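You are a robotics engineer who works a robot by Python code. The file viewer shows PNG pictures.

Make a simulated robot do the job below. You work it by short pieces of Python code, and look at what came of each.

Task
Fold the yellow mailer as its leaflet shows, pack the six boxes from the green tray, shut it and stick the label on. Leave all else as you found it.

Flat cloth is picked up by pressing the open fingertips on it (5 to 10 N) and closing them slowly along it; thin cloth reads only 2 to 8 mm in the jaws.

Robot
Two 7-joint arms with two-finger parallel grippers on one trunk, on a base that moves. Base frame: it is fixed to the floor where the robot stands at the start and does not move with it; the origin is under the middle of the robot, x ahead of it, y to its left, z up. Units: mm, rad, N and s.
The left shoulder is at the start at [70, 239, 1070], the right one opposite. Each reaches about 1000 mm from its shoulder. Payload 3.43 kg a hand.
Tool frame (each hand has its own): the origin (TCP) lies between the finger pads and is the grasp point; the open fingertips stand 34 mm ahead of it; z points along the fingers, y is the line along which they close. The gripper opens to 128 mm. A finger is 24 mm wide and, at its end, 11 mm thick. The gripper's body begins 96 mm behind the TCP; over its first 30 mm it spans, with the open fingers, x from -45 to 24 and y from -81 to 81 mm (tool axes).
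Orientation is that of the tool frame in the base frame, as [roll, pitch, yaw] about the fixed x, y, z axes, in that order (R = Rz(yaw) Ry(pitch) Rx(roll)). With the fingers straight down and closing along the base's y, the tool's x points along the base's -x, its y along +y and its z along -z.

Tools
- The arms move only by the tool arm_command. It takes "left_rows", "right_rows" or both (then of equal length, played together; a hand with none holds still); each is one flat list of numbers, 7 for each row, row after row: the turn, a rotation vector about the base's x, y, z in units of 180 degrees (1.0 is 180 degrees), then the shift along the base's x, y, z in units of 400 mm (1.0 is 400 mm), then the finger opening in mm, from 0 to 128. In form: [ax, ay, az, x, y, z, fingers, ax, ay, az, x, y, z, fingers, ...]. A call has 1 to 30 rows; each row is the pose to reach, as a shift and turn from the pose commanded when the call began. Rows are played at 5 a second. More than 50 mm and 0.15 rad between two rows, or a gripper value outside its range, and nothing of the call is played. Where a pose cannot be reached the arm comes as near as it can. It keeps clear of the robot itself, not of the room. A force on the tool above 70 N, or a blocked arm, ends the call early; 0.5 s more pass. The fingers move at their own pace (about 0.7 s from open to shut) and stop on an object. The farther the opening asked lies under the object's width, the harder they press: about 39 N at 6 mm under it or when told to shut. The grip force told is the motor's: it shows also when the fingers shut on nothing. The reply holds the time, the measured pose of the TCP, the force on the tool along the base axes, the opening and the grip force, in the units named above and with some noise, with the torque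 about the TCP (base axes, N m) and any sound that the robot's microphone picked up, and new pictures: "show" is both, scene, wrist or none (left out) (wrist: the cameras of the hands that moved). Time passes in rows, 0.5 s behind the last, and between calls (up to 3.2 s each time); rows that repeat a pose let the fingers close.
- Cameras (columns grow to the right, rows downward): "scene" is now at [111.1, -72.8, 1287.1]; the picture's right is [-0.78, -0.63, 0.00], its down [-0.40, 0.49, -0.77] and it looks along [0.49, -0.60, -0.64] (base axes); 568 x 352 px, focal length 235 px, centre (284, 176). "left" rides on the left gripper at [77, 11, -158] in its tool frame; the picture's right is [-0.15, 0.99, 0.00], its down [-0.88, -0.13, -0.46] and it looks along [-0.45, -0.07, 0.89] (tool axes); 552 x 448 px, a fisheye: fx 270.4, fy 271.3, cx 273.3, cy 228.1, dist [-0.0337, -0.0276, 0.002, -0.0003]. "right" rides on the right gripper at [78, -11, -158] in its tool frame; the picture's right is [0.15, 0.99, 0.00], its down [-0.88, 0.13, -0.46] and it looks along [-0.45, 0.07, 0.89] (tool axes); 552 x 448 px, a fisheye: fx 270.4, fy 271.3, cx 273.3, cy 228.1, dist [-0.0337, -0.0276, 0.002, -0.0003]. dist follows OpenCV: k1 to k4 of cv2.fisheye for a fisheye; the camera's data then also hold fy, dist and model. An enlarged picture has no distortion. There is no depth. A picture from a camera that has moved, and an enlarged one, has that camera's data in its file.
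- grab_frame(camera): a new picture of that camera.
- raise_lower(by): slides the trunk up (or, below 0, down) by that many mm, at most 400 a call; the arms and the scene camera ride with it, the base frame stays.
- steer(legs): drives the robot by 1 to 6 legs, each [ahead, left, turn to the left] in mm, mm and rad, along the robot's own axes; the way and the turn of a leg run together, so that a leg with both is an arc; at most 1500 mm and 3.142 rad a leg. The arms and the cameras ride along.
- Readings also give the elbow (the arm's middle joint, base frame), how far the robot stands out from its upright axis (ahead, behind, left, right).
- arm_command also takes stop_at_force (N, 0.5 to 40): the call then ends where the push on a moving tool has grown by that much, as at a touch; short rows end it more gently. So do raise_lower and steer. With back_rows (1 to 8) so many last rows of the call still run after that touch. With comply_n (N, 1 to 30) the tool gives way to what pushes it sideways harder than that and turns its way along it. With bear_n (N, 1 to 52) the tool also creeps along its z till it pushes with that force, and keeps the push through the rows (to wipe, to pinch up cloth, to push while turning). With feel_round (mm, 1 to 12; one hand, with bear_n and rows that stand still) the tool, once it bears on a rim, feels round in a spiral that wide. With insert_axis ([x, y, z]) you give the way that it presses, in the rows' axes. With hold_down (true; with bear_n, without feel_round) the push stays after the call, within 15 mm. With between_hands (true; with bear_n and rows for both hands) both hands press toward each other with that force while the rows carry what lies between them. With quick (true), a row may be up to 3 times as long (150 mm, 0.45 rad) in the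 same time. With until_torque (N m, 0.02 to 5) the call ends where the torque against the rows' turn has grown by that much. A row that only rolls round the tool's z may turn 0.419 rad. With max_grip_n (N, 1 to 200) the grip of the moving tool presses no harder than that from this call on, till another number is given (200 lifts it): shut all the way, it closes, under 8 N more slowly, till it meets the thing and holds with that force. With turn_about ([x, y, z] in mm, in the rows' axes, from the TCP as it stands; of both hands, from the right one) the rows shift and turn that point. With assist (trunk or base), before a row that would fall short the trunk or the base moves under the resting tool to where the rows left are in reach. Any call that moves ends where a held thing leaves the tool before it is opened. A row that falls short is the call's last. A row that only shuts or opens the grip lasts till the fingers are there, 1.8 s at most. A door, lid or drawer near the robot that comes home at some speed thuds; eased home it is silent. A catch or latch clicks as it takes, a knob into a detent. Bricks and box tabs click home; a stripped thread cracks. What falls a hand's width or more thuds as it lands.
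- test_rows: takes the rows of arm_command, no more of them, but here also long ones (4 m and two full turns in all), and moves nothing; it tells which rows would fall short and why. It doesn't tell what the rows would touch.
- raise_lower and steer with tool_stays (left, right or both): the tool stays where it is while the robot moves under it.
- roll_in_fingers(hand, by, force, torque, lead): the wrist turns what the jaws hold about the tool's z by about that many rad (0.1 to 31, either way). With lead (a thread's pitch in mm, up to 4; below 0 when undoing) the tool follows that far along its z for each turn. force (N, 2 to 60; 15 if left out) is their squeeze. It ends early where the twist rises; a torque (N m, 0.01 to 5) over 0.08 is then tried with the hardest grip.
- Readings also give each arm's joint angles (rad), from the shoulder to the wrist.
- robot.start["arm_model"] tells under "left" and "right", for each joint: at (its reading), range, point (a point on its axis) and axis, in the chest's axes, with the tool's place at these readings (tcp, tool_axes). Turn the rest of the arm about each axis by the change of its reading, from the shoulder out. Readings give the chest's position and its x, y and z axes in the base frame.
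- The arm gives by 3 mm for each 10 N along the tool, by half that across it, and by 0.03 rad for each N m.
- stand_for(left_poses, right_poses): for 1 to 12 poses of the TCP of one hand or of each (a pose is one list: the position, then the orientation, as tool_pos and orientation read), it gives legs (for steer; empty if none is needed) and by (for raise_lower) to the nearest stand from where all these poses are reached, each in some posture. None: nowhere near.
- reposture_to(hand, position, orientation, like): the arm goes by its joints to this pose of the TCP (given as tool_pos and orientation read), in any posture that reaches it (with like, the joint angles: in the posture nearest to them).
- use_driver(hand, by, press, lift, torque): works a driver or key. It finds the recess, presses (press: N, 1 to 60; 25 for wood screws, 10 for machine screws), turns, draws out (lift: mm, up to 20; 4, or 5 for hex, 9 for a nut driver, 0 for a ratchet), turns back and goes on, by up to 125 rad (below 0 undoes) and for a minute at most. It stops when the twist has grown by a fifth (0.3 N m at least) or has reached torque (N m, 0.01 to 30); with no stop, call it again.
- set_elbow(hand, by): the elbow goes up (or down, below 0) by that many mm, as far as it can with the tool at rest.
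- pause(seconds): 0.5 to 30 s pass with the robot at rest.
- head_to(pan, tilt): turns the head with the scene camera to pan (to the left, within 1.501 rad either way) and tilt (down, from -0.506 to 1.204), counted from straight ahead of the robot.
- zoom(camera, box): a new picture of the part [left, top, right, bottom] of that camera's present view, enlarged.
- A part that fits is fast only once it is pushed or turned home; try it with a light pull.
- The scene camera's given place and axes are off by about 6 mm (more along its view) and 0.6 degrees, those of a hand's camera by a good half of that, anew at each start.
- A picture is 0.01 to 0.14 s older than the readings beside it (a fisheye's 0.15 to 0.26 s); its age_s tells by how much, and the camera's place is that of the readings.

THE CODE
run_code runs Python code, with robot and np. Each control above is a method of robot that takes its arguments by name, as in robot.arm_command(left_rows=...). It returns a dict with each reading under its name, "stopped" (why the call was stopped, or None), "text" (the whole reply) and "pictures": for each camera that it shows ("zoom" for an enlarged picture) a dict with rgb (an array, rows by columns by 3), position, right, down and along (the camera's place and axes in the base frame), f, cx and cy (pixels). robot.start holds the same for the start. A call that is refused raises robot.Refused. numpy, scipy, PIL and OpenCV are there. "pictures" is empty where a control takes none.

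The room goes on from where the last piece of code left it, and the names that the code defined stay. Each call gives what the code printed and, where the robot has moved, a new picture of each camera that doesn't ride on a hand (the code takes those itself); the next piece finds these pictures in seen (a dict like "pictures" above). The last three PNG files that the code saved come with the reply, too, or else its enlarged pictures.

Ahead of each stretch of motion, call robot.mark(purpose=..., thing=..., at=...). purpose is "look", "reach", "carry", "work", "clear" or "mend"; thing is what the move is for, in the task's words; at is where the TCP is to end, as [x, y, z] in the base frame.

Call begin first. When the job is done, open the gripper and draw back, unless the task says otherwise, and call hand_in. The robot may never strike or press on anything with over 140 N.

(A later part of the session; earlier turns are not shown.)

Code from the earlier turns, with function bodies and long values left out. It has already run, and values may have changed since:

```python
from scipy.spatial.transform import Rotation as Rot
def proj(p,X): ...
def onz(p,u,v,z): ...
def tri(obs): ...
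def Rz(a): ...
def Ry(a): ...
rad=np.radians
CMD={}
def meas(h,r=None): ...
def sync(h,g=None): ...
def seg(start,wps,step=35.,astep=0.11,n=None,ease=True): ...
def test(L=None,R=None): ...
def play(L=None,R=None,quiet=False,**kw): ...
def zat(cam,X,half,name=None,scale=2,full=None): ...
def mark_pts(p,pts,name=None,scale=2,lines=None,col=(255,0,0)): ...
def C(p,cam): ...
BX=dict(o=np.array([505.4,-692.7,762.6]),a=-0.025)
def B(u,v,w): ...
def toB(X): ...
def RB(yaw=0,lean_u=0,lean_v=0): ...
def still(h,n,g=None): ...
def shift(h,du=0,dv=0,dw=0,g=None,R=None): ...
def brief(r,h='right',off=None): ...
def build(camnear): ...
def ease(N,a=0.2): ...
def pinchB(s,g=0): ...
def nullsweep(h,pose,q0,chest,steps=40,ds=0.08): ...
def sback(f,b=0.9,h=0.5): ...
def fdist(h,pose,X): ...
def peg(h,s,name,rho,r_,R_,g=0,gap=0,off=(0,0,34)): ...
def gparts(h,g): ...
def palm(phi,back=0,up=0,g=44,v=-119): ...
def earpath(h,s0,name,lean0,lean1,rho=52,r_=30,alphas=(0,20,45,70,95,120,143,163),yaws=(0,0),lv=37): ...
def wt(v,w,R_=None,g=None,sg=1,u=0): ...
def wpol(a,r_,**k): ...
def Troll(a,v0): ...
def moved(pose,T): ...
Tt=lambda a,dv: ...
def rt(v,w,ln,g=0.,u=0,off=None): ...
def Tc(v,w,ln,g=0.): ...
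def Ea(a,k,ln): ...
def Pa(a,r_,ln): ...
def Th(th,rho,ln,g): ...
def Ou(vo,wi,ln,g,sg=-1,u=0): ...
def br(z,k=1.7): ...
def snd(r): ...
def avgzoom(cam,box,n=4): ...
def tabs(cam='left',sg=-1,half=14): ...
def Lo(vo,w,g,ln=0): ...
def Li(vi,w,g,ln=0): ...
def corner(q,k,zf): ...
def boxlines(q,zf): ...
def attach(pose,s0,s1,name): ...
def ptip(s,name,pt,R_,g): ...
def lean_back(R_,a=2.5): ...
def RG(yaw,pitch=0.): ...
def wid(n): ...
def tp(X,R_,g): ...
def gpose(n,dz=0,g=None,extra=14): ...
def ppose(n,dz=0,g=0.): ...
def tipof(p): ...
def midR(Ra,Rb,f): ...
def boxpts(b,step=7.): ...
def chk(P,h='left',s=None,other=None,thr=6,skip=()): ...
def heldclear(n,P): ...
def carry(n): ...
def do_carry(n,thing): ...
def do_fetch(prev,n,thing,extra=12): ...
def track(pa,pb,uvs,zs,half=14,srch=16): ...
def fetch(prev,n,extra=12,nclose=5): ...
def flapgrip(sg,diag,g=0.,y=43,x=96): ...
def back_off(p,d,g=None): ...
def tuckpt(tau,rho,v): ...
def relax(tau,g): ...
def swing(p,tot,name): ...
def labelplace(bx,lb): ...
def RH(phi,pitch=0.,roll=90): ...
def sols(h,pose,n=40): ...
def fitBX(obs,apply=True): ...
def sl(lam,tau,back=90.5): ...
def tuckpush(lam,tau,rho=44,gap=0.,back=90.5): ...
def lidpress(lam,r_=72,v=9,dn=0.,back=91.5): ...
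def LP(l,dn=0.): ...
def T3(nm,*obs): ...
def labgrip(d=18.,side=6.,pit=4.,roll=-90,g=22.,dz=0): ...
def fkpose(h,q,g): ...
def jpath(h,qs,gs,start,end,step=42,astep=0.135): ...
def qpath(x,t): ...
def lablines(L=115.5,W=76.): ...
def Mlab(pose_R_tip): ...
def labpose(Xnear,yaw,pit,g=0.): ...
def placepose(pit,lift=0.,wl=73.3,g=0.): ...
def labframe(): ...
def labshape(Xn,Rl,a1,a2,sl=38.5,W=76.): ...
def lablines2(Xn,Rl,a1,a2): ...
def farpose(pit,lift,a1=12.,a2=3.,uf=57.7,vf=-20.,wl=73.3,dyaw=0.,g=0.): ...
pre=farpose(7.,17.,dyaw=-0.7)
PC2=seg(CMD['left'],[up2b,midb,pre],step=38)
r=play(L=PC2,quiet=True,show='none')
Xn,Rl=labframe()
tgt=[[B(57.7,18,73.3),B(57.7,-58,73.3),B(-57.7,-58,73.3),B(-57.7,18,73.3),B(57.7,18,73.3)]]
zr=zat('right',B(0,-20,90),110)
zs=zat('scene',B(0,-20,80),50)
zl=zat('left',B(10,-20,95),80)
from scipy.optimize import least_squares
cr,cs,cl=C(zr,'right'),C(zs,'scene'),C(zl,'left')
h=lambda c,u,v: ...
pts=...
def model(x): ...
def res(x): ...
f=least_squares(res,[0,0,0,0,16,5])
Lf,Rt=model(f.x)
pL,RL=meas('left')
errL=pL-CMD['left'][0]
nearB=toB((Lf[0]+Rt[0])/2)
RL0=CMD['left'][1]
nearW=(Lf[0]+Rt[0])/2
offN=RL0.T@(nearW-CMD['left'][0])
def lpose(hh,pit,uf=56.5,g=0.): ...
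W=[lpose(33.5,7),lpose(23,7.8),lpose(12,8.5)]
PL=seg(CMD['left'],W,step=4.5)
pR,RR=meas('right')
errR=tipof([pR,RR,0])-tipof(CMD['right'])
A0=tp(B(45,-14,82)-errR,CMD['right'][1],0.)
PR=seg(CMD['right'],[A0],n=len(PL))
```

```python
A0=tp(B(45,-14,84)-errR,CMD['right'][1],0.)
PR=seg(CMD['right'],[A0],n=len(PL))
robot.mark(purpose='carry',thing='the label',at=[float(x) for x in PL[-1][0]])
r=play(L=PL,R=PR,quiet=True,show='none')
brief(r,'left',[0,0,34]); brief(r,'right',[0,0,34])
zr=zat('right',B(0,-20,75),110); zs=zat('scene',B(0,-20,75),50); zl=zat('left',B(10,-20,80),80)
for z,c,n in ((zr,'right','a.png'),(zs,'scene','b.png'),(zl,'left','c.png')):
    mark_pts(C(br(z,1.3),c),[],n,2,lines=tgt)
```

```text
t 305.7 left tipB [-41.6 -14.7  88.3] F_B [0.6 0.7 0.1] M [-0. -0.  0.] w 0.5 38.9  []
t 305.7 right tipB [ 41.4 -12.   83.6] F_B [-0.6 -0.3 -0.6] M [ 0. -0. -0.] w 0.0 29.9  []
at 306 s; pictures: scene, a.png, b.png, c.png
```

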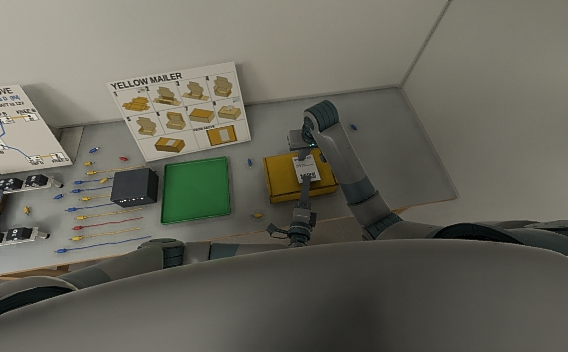

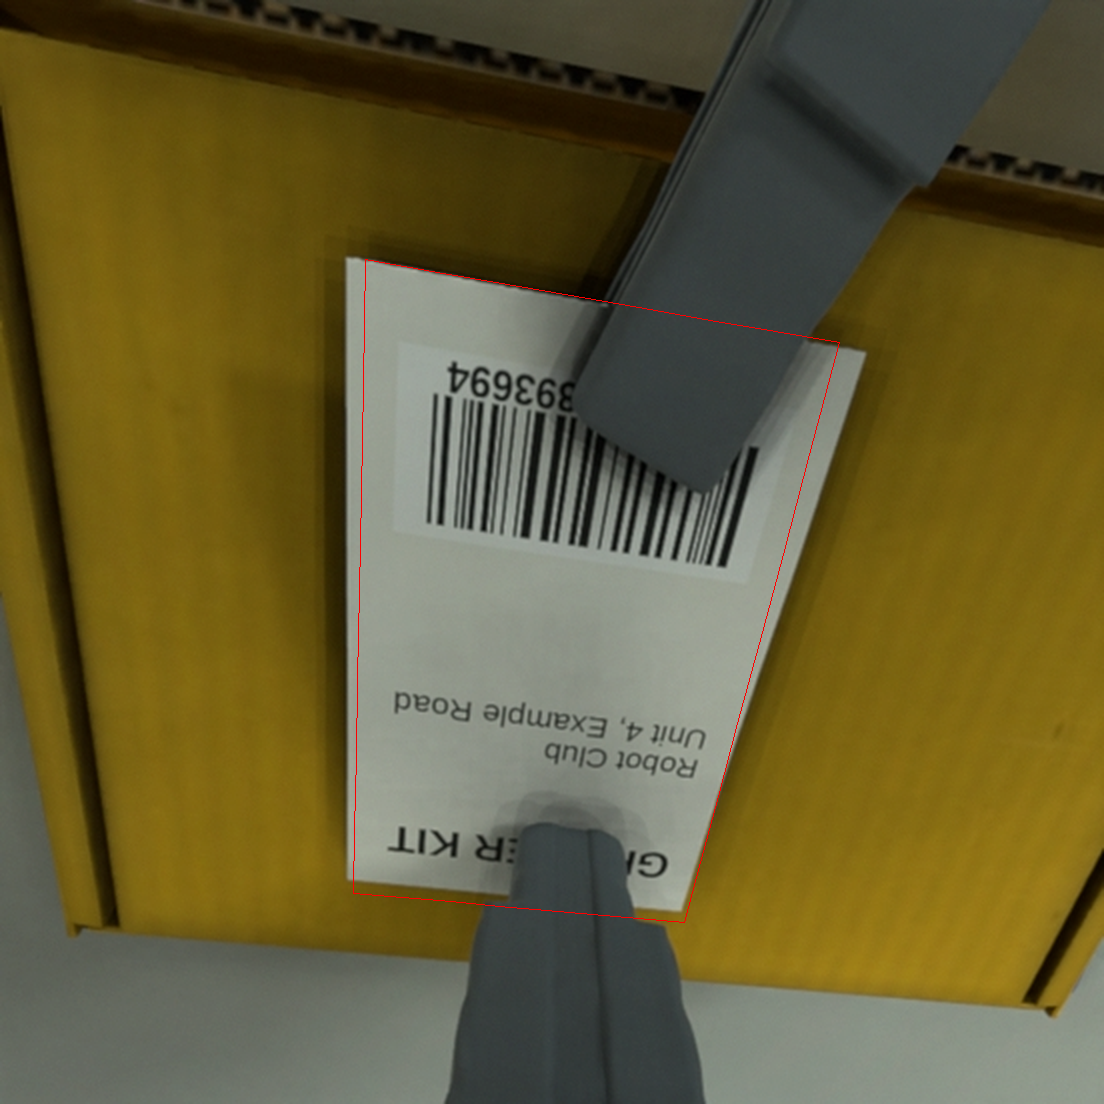

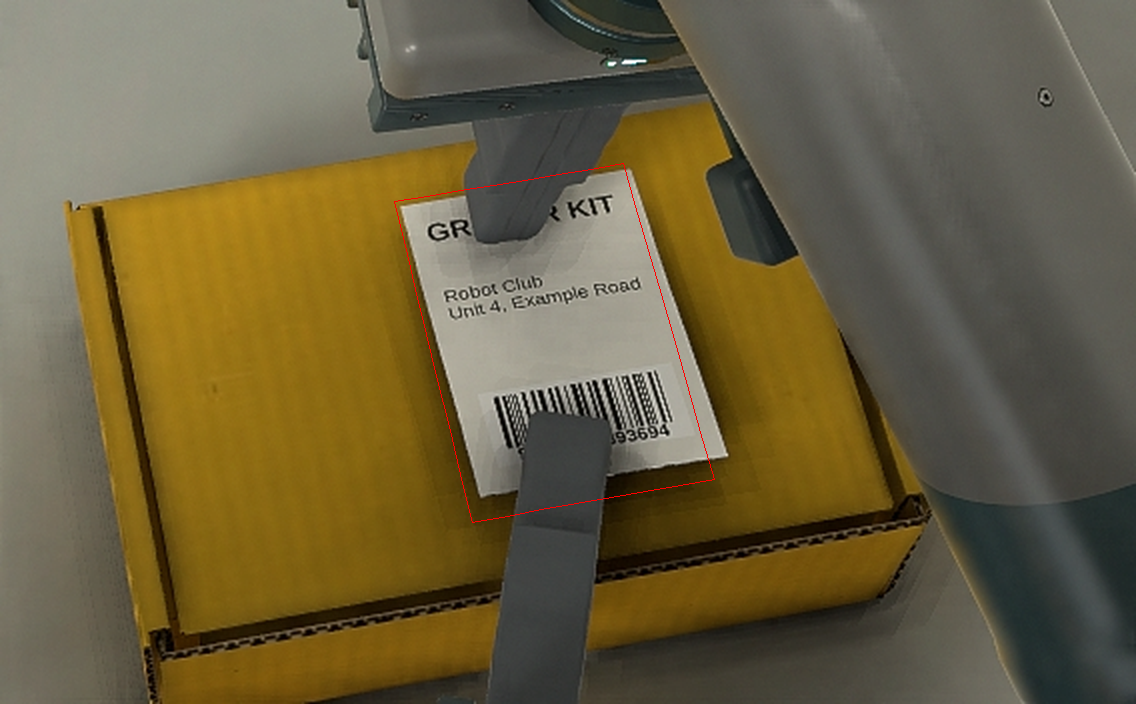

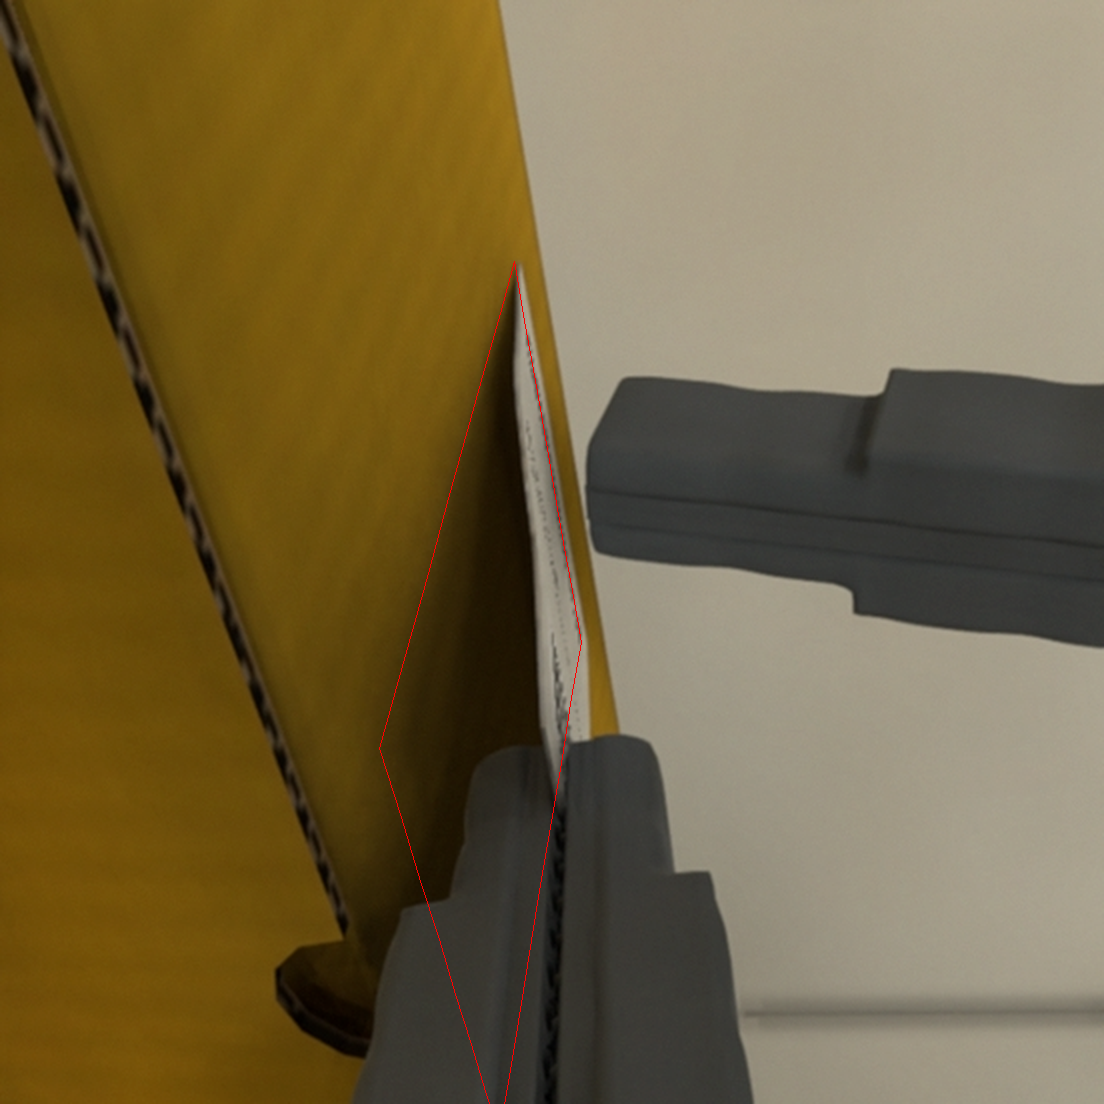

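```python
A1=shift('right',1,-3,-4,g=0.)
PR=seg(CMD['right'],[A1],n=2); PR+= [PR[-1]]*5
robot.mark(purpose='work',thing='the label',at=[float(x) for x in A1[0]-np.array([0,0,4])])
r=play(R=PR,quiet=True,show='none',bear_n=7,hold_down=True)
print(r['text'])
brief(r,'left',[0,0,34]); brief(r,'right',[0,0,34])
zr=zat('right',B(0,-20,75),110); zs=zat('scene',B(0,-20,75),50); zl=zat('left',B(10,-20,80),80)
for z,c,n in ((zr,'right','a.png'),(zs,'scene','b.png'),(zl,'left','c.png')):
    mark_pts(C(br(z,1.3),c),[],n,2,lines=tgt)
```

```text
time: 307.2
left_tool_pos: [421.7, -653.3, 855.4]
left_orientation: [1.712, 0.046, 1.201]
left_contact_force: [0.2, 0.0, 0.1]
left_mean force: [0.79, 0.08, -0.41]
left_moment: [-0.09, 0.0, -0.01]
left_grip_width: 0.5
left_grip_force: 39.0
left_joint angles: [0.368, 0.127, -1.735, 1.548, -1.124, -1.333, 0.218]
left_elbow: [244.0, -245.2, 986.0]
right_tool_pos: [534.0, -668.3, 870.7]
right_orientation: [3.06, 0.178, 3.115]
right_contact_force: [-0.5, 0.5, 7.5]
right_mean force: [-0.76, 0.05, 5.76]
right_still pressing with: 7
right_moment: [-0.02, 0.07, 0.01]
right_grip_width: 0.0
right_grip_force: 30.5
right_joint angles: [0.237, 0.141, -0.354, 1.868, 0.244, -1.838, 0.389]
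right_elbow: [190.1, -790.9, 981.6]
right joints allow a turn about the tool's z of: [1.047, -4.887]
trunk travel left (down, up): [-868.0, 72.0]
robot x, y, heading: [5.1, -494.0, -0.063]
stands out: [561.0, 299.0, 328.0, 357.0]
chest position: [11.8, -493.7, 1387.5]
chest axes: [[0.9983, -0.0586, -0.0019], [0.0586, 0.9983, 0.0004], [0.0019, -0.0005, 1.0]]
head pan, tilt: [-0.15, 1.101]
t 307.2 left tipB [-41.5 -14.6  88.3] F_B [0.2 0.  0.1] M [-0.1  0.  -0. ] w 0.5 39.0  []
t 307.2 right tipB [ 45.6 -13.7  75. ] F_B [-0.5  0.5  7.5] M [-0.   0.1  0. ] w 0.0 30.5  []
at 307 s; pictures: scene, a.png, b.png, c.png
```

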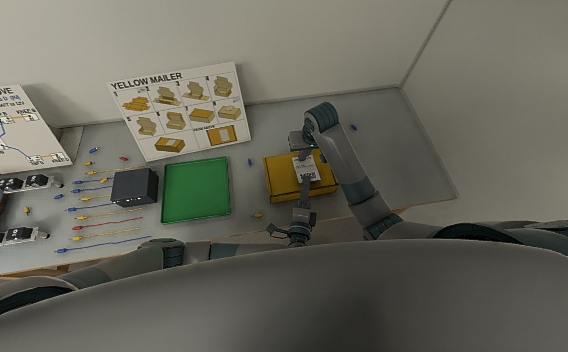

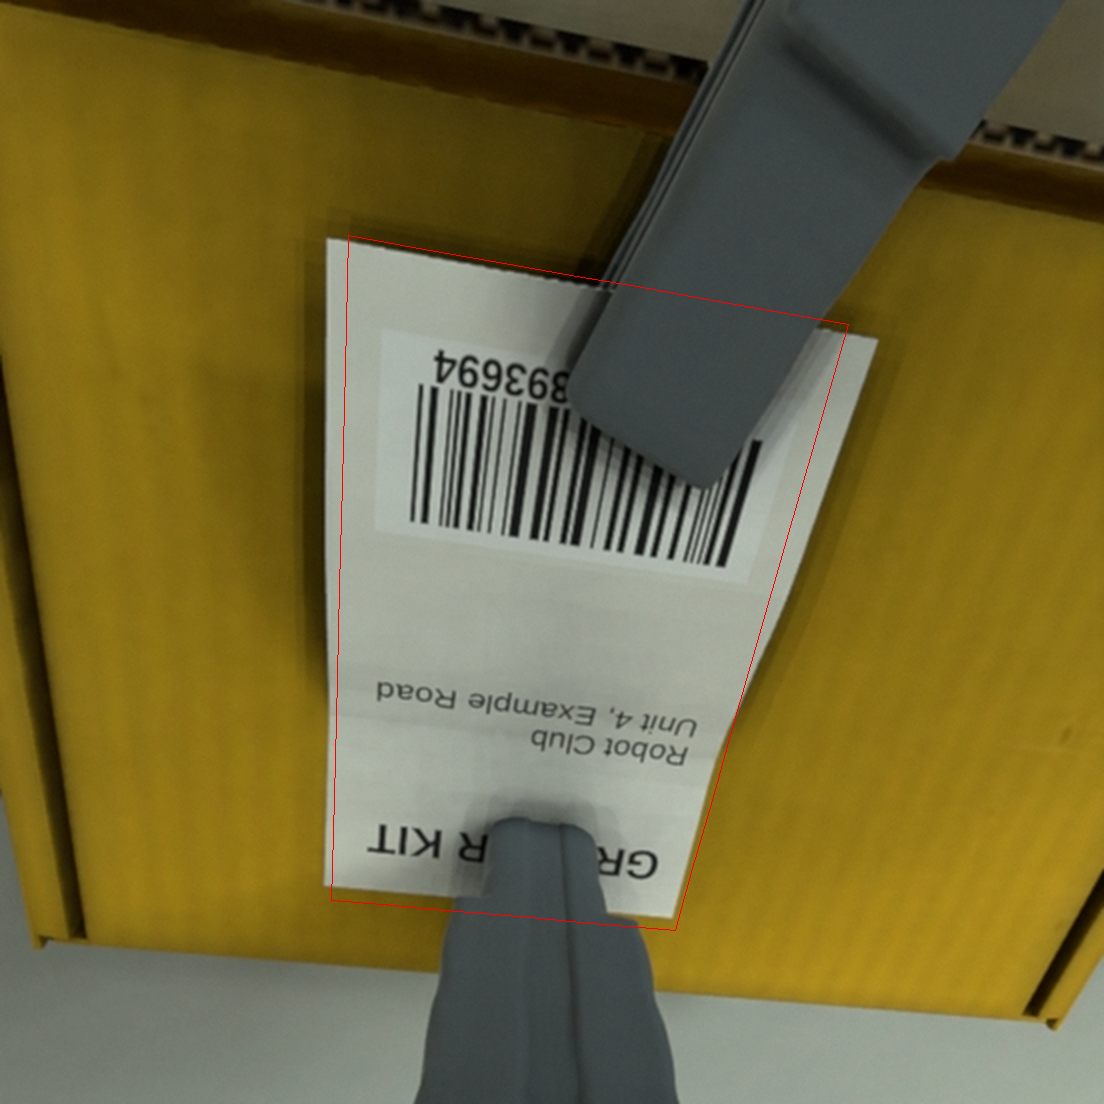

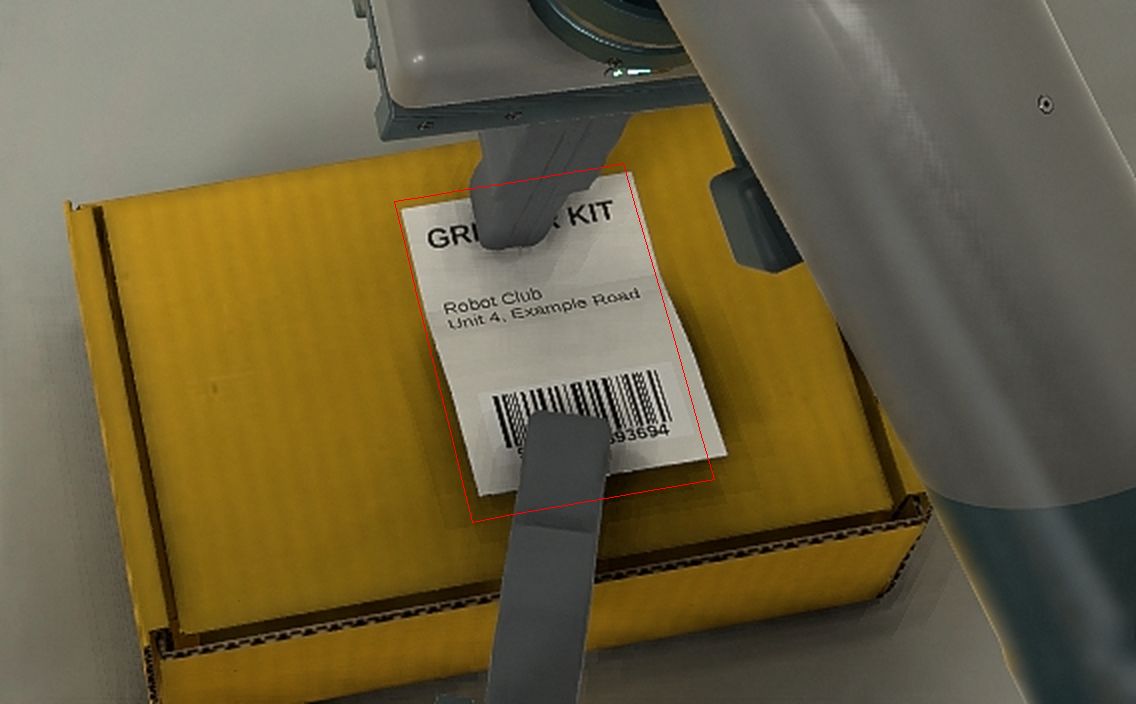

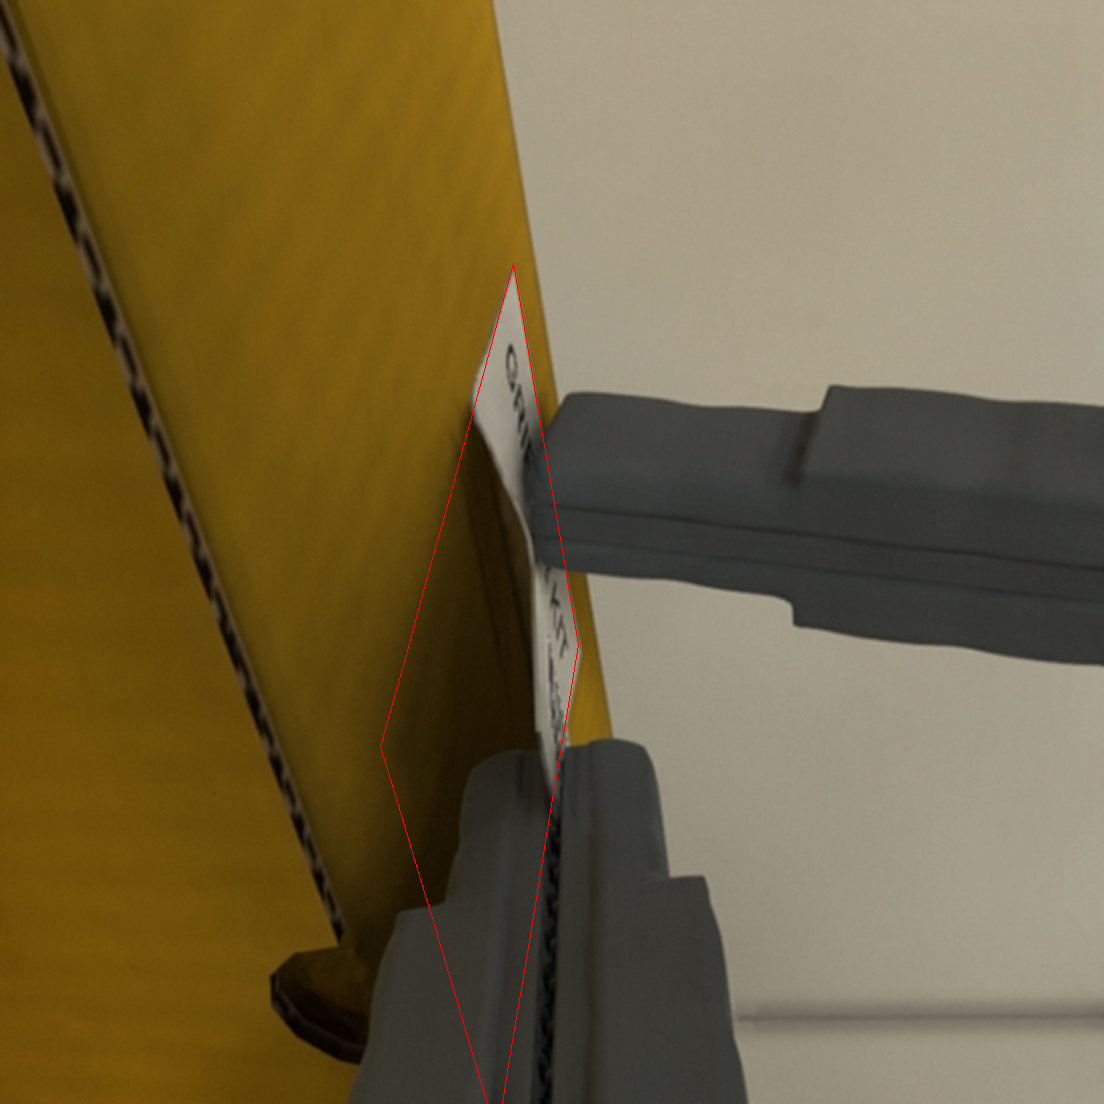

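```python
c0=CMD['left']; zL=c0[1][:,2]
p1=shift('left',1,0,3,g=6.); p1=[p1[0],p1[1],6.]
p2=[p1[0]-zL*34+np.array([0,0,-1.]),c0[1],6.]
p3=[p1[0]-zL*70+np.array([0,12,8.]),c0[1],20.]
p4=[p1[0]-zL*92+np.array([0,50,30.]),c0[1],70.]
PL=[p1,p1,p1]+seg(p1,[p2,p3,p4],step=16)
for p in PL: print(toB(tipof(p)),round(p[2],1))
t=test(L=PL)
if 'every row' in t['text']:
    robot.mark(purpose='clear',thing='the label',at=[float(x) for x in p4[0]])
    r=play(L=PL,quiet=True,show='none')
    print(r['text'])
    brief(r,'left',[0,0,34]); brief(r,'right',[0,0,34])
    zr=zat('right',B(0,-20,75),110); zs=zat('scene',B(0,-20,75),50); zl=zat('left',B(0,-20,75),60)
    for z,c,n in ((zr,'right','a.png'),(zs,'scene','b.png'),(zl,'left','c.png')):
        mark_pts(C(br(z,1.3),c),[],n,2,lines=tgt if c!='left' else None)
```

```text
[-39.2 -13.6  92.1] 6.0
[-39.2 -13.6  92.1] 6.0
[-39.2 -13.6  92.1] 6.0
[-43.9 -12.3  92.3] 6.0
[-56.3  -8.1  93.4] 6.0
[-68.8  -2.6  95.5] 6.0
[-80.9   4.   98.5] 9.8
[-92.5  11.8 103.1] 14.3
[-102.1   20.6  108.4] 18.8
[-109.2   30.3  113.8] 29.2
[-115.5   41.   119.7] 41.8
[-120.7   52.8  126.1] 54.3
[-124.    64.4  132.5] 65.8
[-124.9   68.9  134.9] 70.0
every row is in reach
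time: 310.8
left_tool_pos: [339.6, -570.0, 902.4]
left_orientation: [1.711, 0.044, 1.204]
left_contact_force: [-0.2, -0.3, 0.5]
left_moment: [0.01, -0.04, -0.01]
left_grip_width: 70.4
left_grip_force: 0.1
left_joint angles: [0.279, 0.316, -1.813, 1.887, -1.237, -1.475, 0.086]
left_elbow: [204.7, -160.7, 986.0]
right_tool_pos: [534.0, -668.3, 870.6]
right_orientation: [3.061, 0.178, 3.114]
right_contact_force: [-0.4, -0.4, 7.1]
right_still pressing with: 7
right_moment: [-0.04, 0.04, 0.04]
right_grip_width: 0.0
right_grip_force: 30.2
right_joint angles: [0.239, 0.141, -0.354, 1.864, 0.243, -1.834, 0.387]
right_elbow: [190.1, -790.9, 981.6]
left joints allow a turn about the tool's z of: [3.316, -2.967]
trunk travel left (down, up): [-868.0, 72.0]
robot x, y, heading: [5.1, -494.0, -0.063]
stands out: [561.0, 299.0, 410.0, 356.0]
chest position: [11.4, -493.3, 1388.0]
chest axes: [[0.9983, -0.0586, -0.0016], [0.0586, 0.9983, 0.0001], [0.0016, -0.0002, 1.0]]
head pan, tilt: [-0.15, 1.101]
t 310.8 left tipB [-124.4   68.   135.4] F_B [-0.2 -0.3  0.5] M [ 0. -0. -0.] w 70.4 0.1  []
t 310.8 right tipB [ 45.6 -13.7  74.9] F_B [-0.4 -0.4  7.1] M [-0.  0.  0.] w 0.0 30.2  []
at 311 s; pictures: scene, a.png, b.png, c.png
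```

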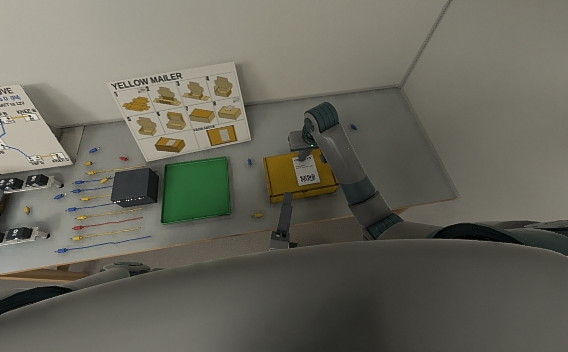

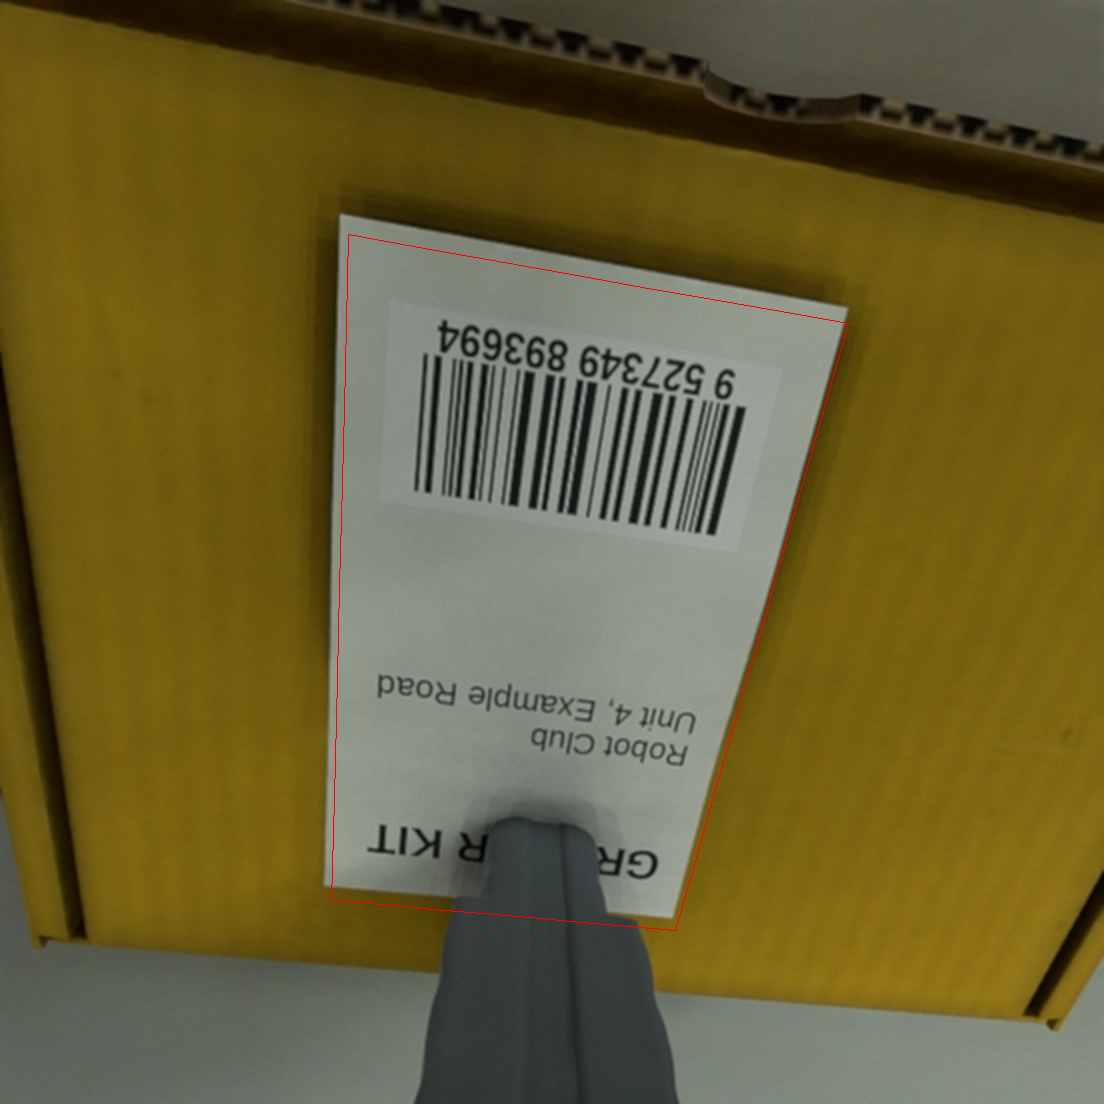

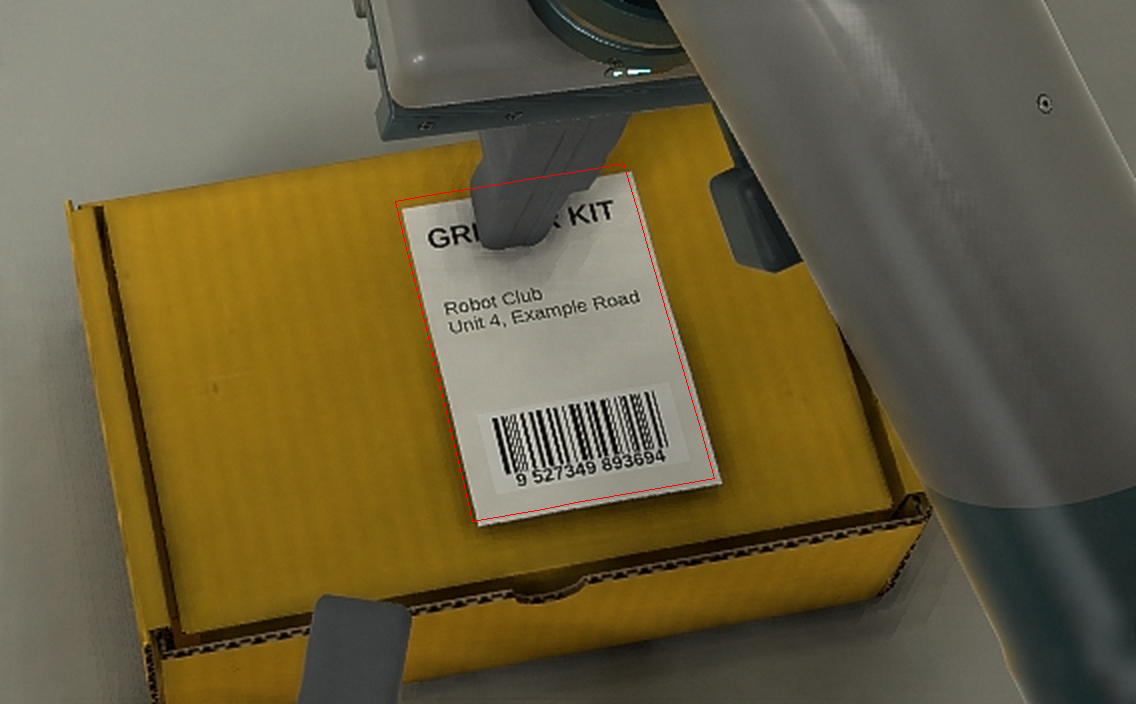

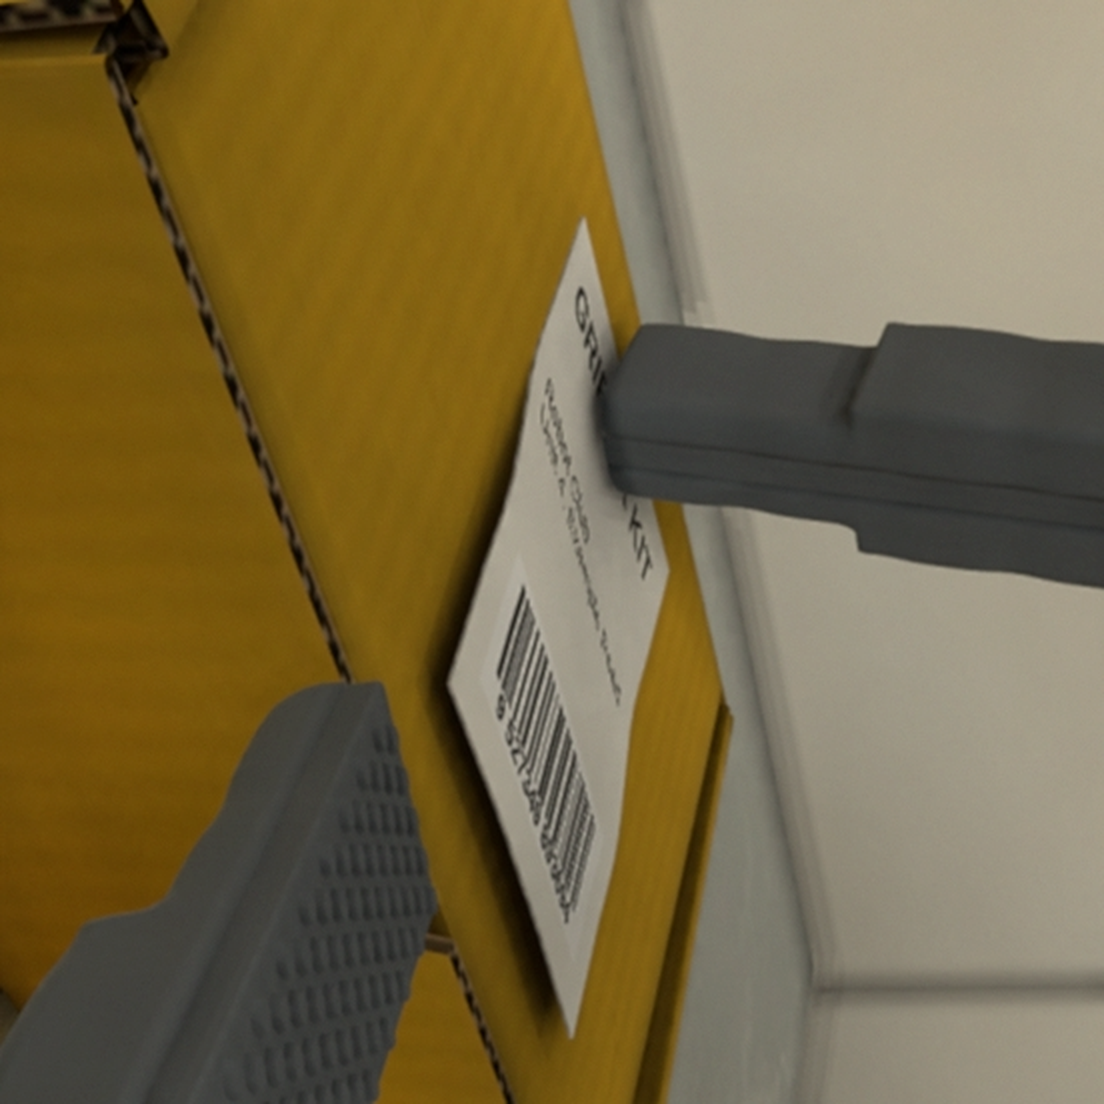

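```python
sync('right',0.)
w1=shift('right',-6,0,13,g=0.); w2=shift('right',-32,-0.5,14,g=0.); w3=shift('right',-41,-1,5,g=0.)
PR=seg(CMD['right'],[w1,w2,w3],step=14)
for p in PR: print(toB(tipof(p)))
t=test(R=PR)
if 'every row' in t['text']:
    robot.mark(purpose='work',thing='the label',at=[float(x) for x in w3[0]-np.array([0,0,6])])
    r=play(R=PR,quiet=True,show='none'); brief(r,'right',[0,0,34])
    r=play(R=still('right',6,0.),quiet=True,show='none',bear_n=8); brief(r,'right',[0,0,34]); print(r.get('right_mean force'),r['right_joint angles'])
    zr=zat('right',B(0,-20,75),110); zs=zat('scene',B(0,-20,75),50); zl=zat('left',B(0,-20,75),60)
    for z,c,n in ((zs,'scene','b.png'),(zl,'left','c.png')):
        mark_pts(C(br(z,1.3),c),[],n,2,lines=tgt if c!='left' else None)
```

```text
[ 44.5 -13.7  79.8]
[ 39.4 -13.7  88. ]
[ 28.3 -13.9  88.7]
[ 15.4 -14.1  88.9]
[  7.1 -14.5  83.8]
[  4.6 -14.7  79.9]
every row is in reach
t 312.4 right tipB [  5.1 -17.1  77.8] F_B [-0.4  0.3 -0.6] M [0. 0. 0.] w 0.0 30.2  []
t 313.8 right tipB [  5.7 -15.8  73.7] F_B [-3.5 -1.9  8.6] M [-0.1  0.2 -0. ] w 0.0 30.3  []
[-1.57, -1.53, 5.22] [0.157, 0.159, -0.36, 1.974, 0.232, -1.862, 0.407]
at 314 s; pictures: scene, b.png, c.png
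```

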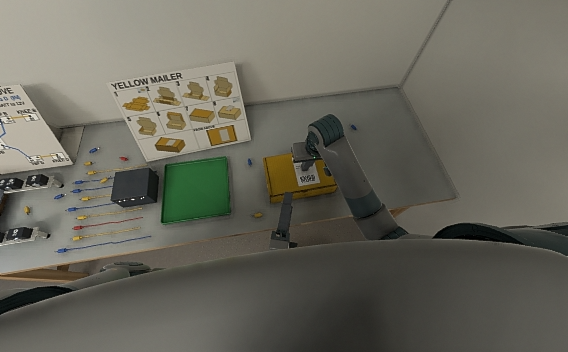

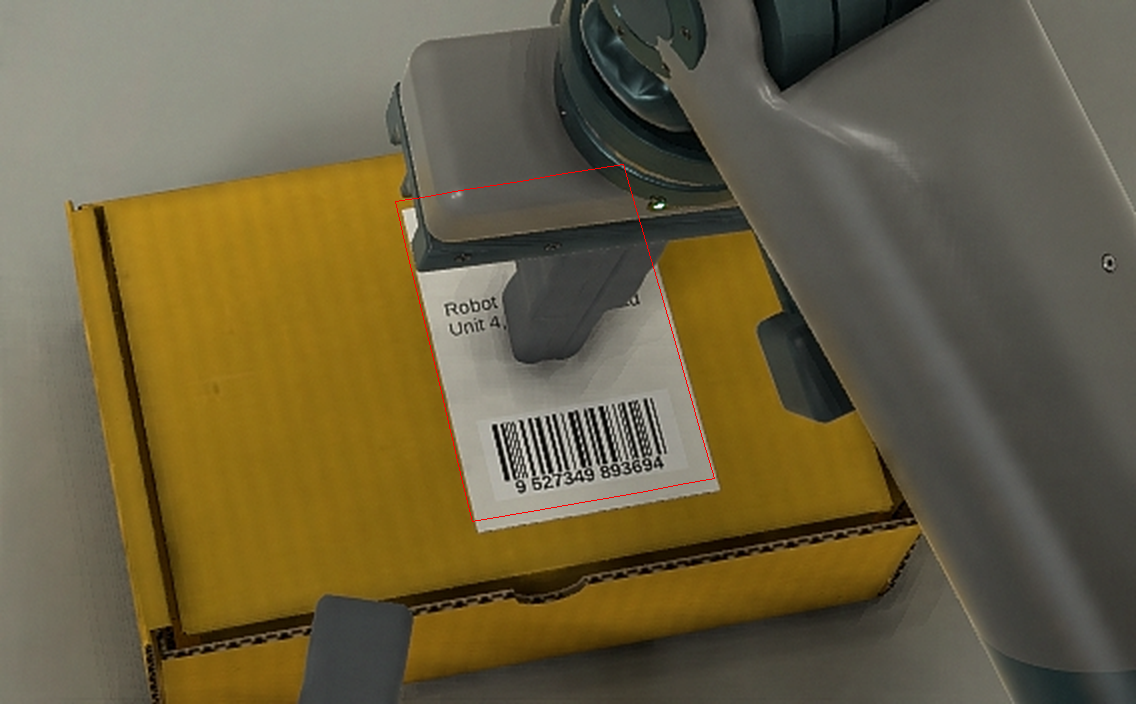

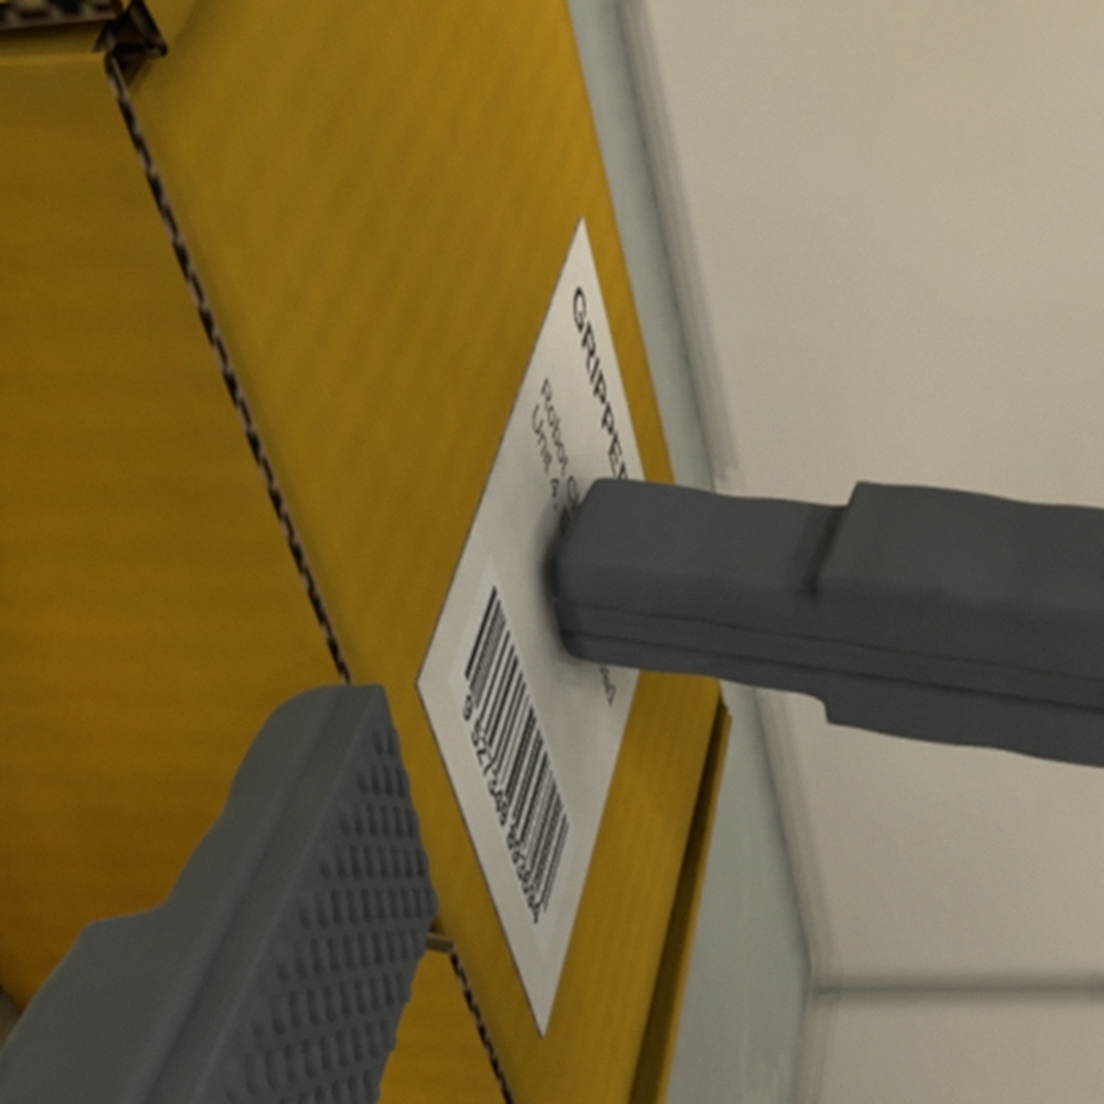

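```python
sync('right',0.)
T0=toB(tipof(CMD['right'])); print(T0)
Rn=RB(0,-6,-2)
w1=tp(B(T0[0]-6,T0[1],T0[2]+13),midR(CMD['right'][1],Rn,0.25) if 'midR' in globals() and midR.__code__.co_argcount>=3 else CMD['right'][1],0.)
w2=tp(B(T0[0]-32,T0[1]-1.5,T0[2]+14),Rn,0.); w3=tp(B(T0[0]-41.5,T0[1]-2,T0[2]+4),Rn,0.)
PR=seg(CMD['right'],[w1,w2,w3],step=14)
for p in PR: print(toB(tipof(p)))
t=test(R=PR)
if 'every row' in t['text']:
    robot.mark(purpose='work',thing='the label',at=[float(x) for x in w3[0]-np.array([0,0,6])])
    r=play(R=PR,quiet=True,show='none'); brief(r,'right',[0,0,34])
    r=play(R=still('right',8,0.),quiet=True,show='none',bear_n=8); brief(r,'right',[0,0,34]); print(r.get('right_mean force'),r['right_joint angles'])
    zr=zat('right',B(0,-20,75),110); zs=zat('scene',B(0,-20,75),50); zl=zat('left',B(0,-20,75),60)
    for z,c,n in ((zs,'scene','b.png'),(zl,'left','c.png')):
        mark_pts(C(br(z,1.3),c),[],n,2,lines=tgt if c!='left' else None)
```

```text
[  5.7 -15.8  73.7]
[  4.6 -15.8  78.6]
[ -0.5 -15.8  86.8]
[-12.3 -16.5  87.5]
[-25.7 -17.3  87.7]
[-33.5 -17.7  81.7]
[-35.8 -17.8  77.7]
every row is in reach
t 315.5 right tipB [-36.8 -18.3  74.9] F_B [ 0.9  0.  -0.5] M [-0.  0. -0.] w 0.0 30.5  []
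t 317.2 right tipB [-36.3 -17.6  71.1] F_B [-2.6 -0.8  8. ] M [-0.   0.1  0. ] w 0.0 30.6  []
[-1.93, -0.16, 6.01] [0.12, 0.164, -0.387, 2.028, 0.215, -1.958, 0.429]
at 317 s; pictures: scene, b.png, c.png
```

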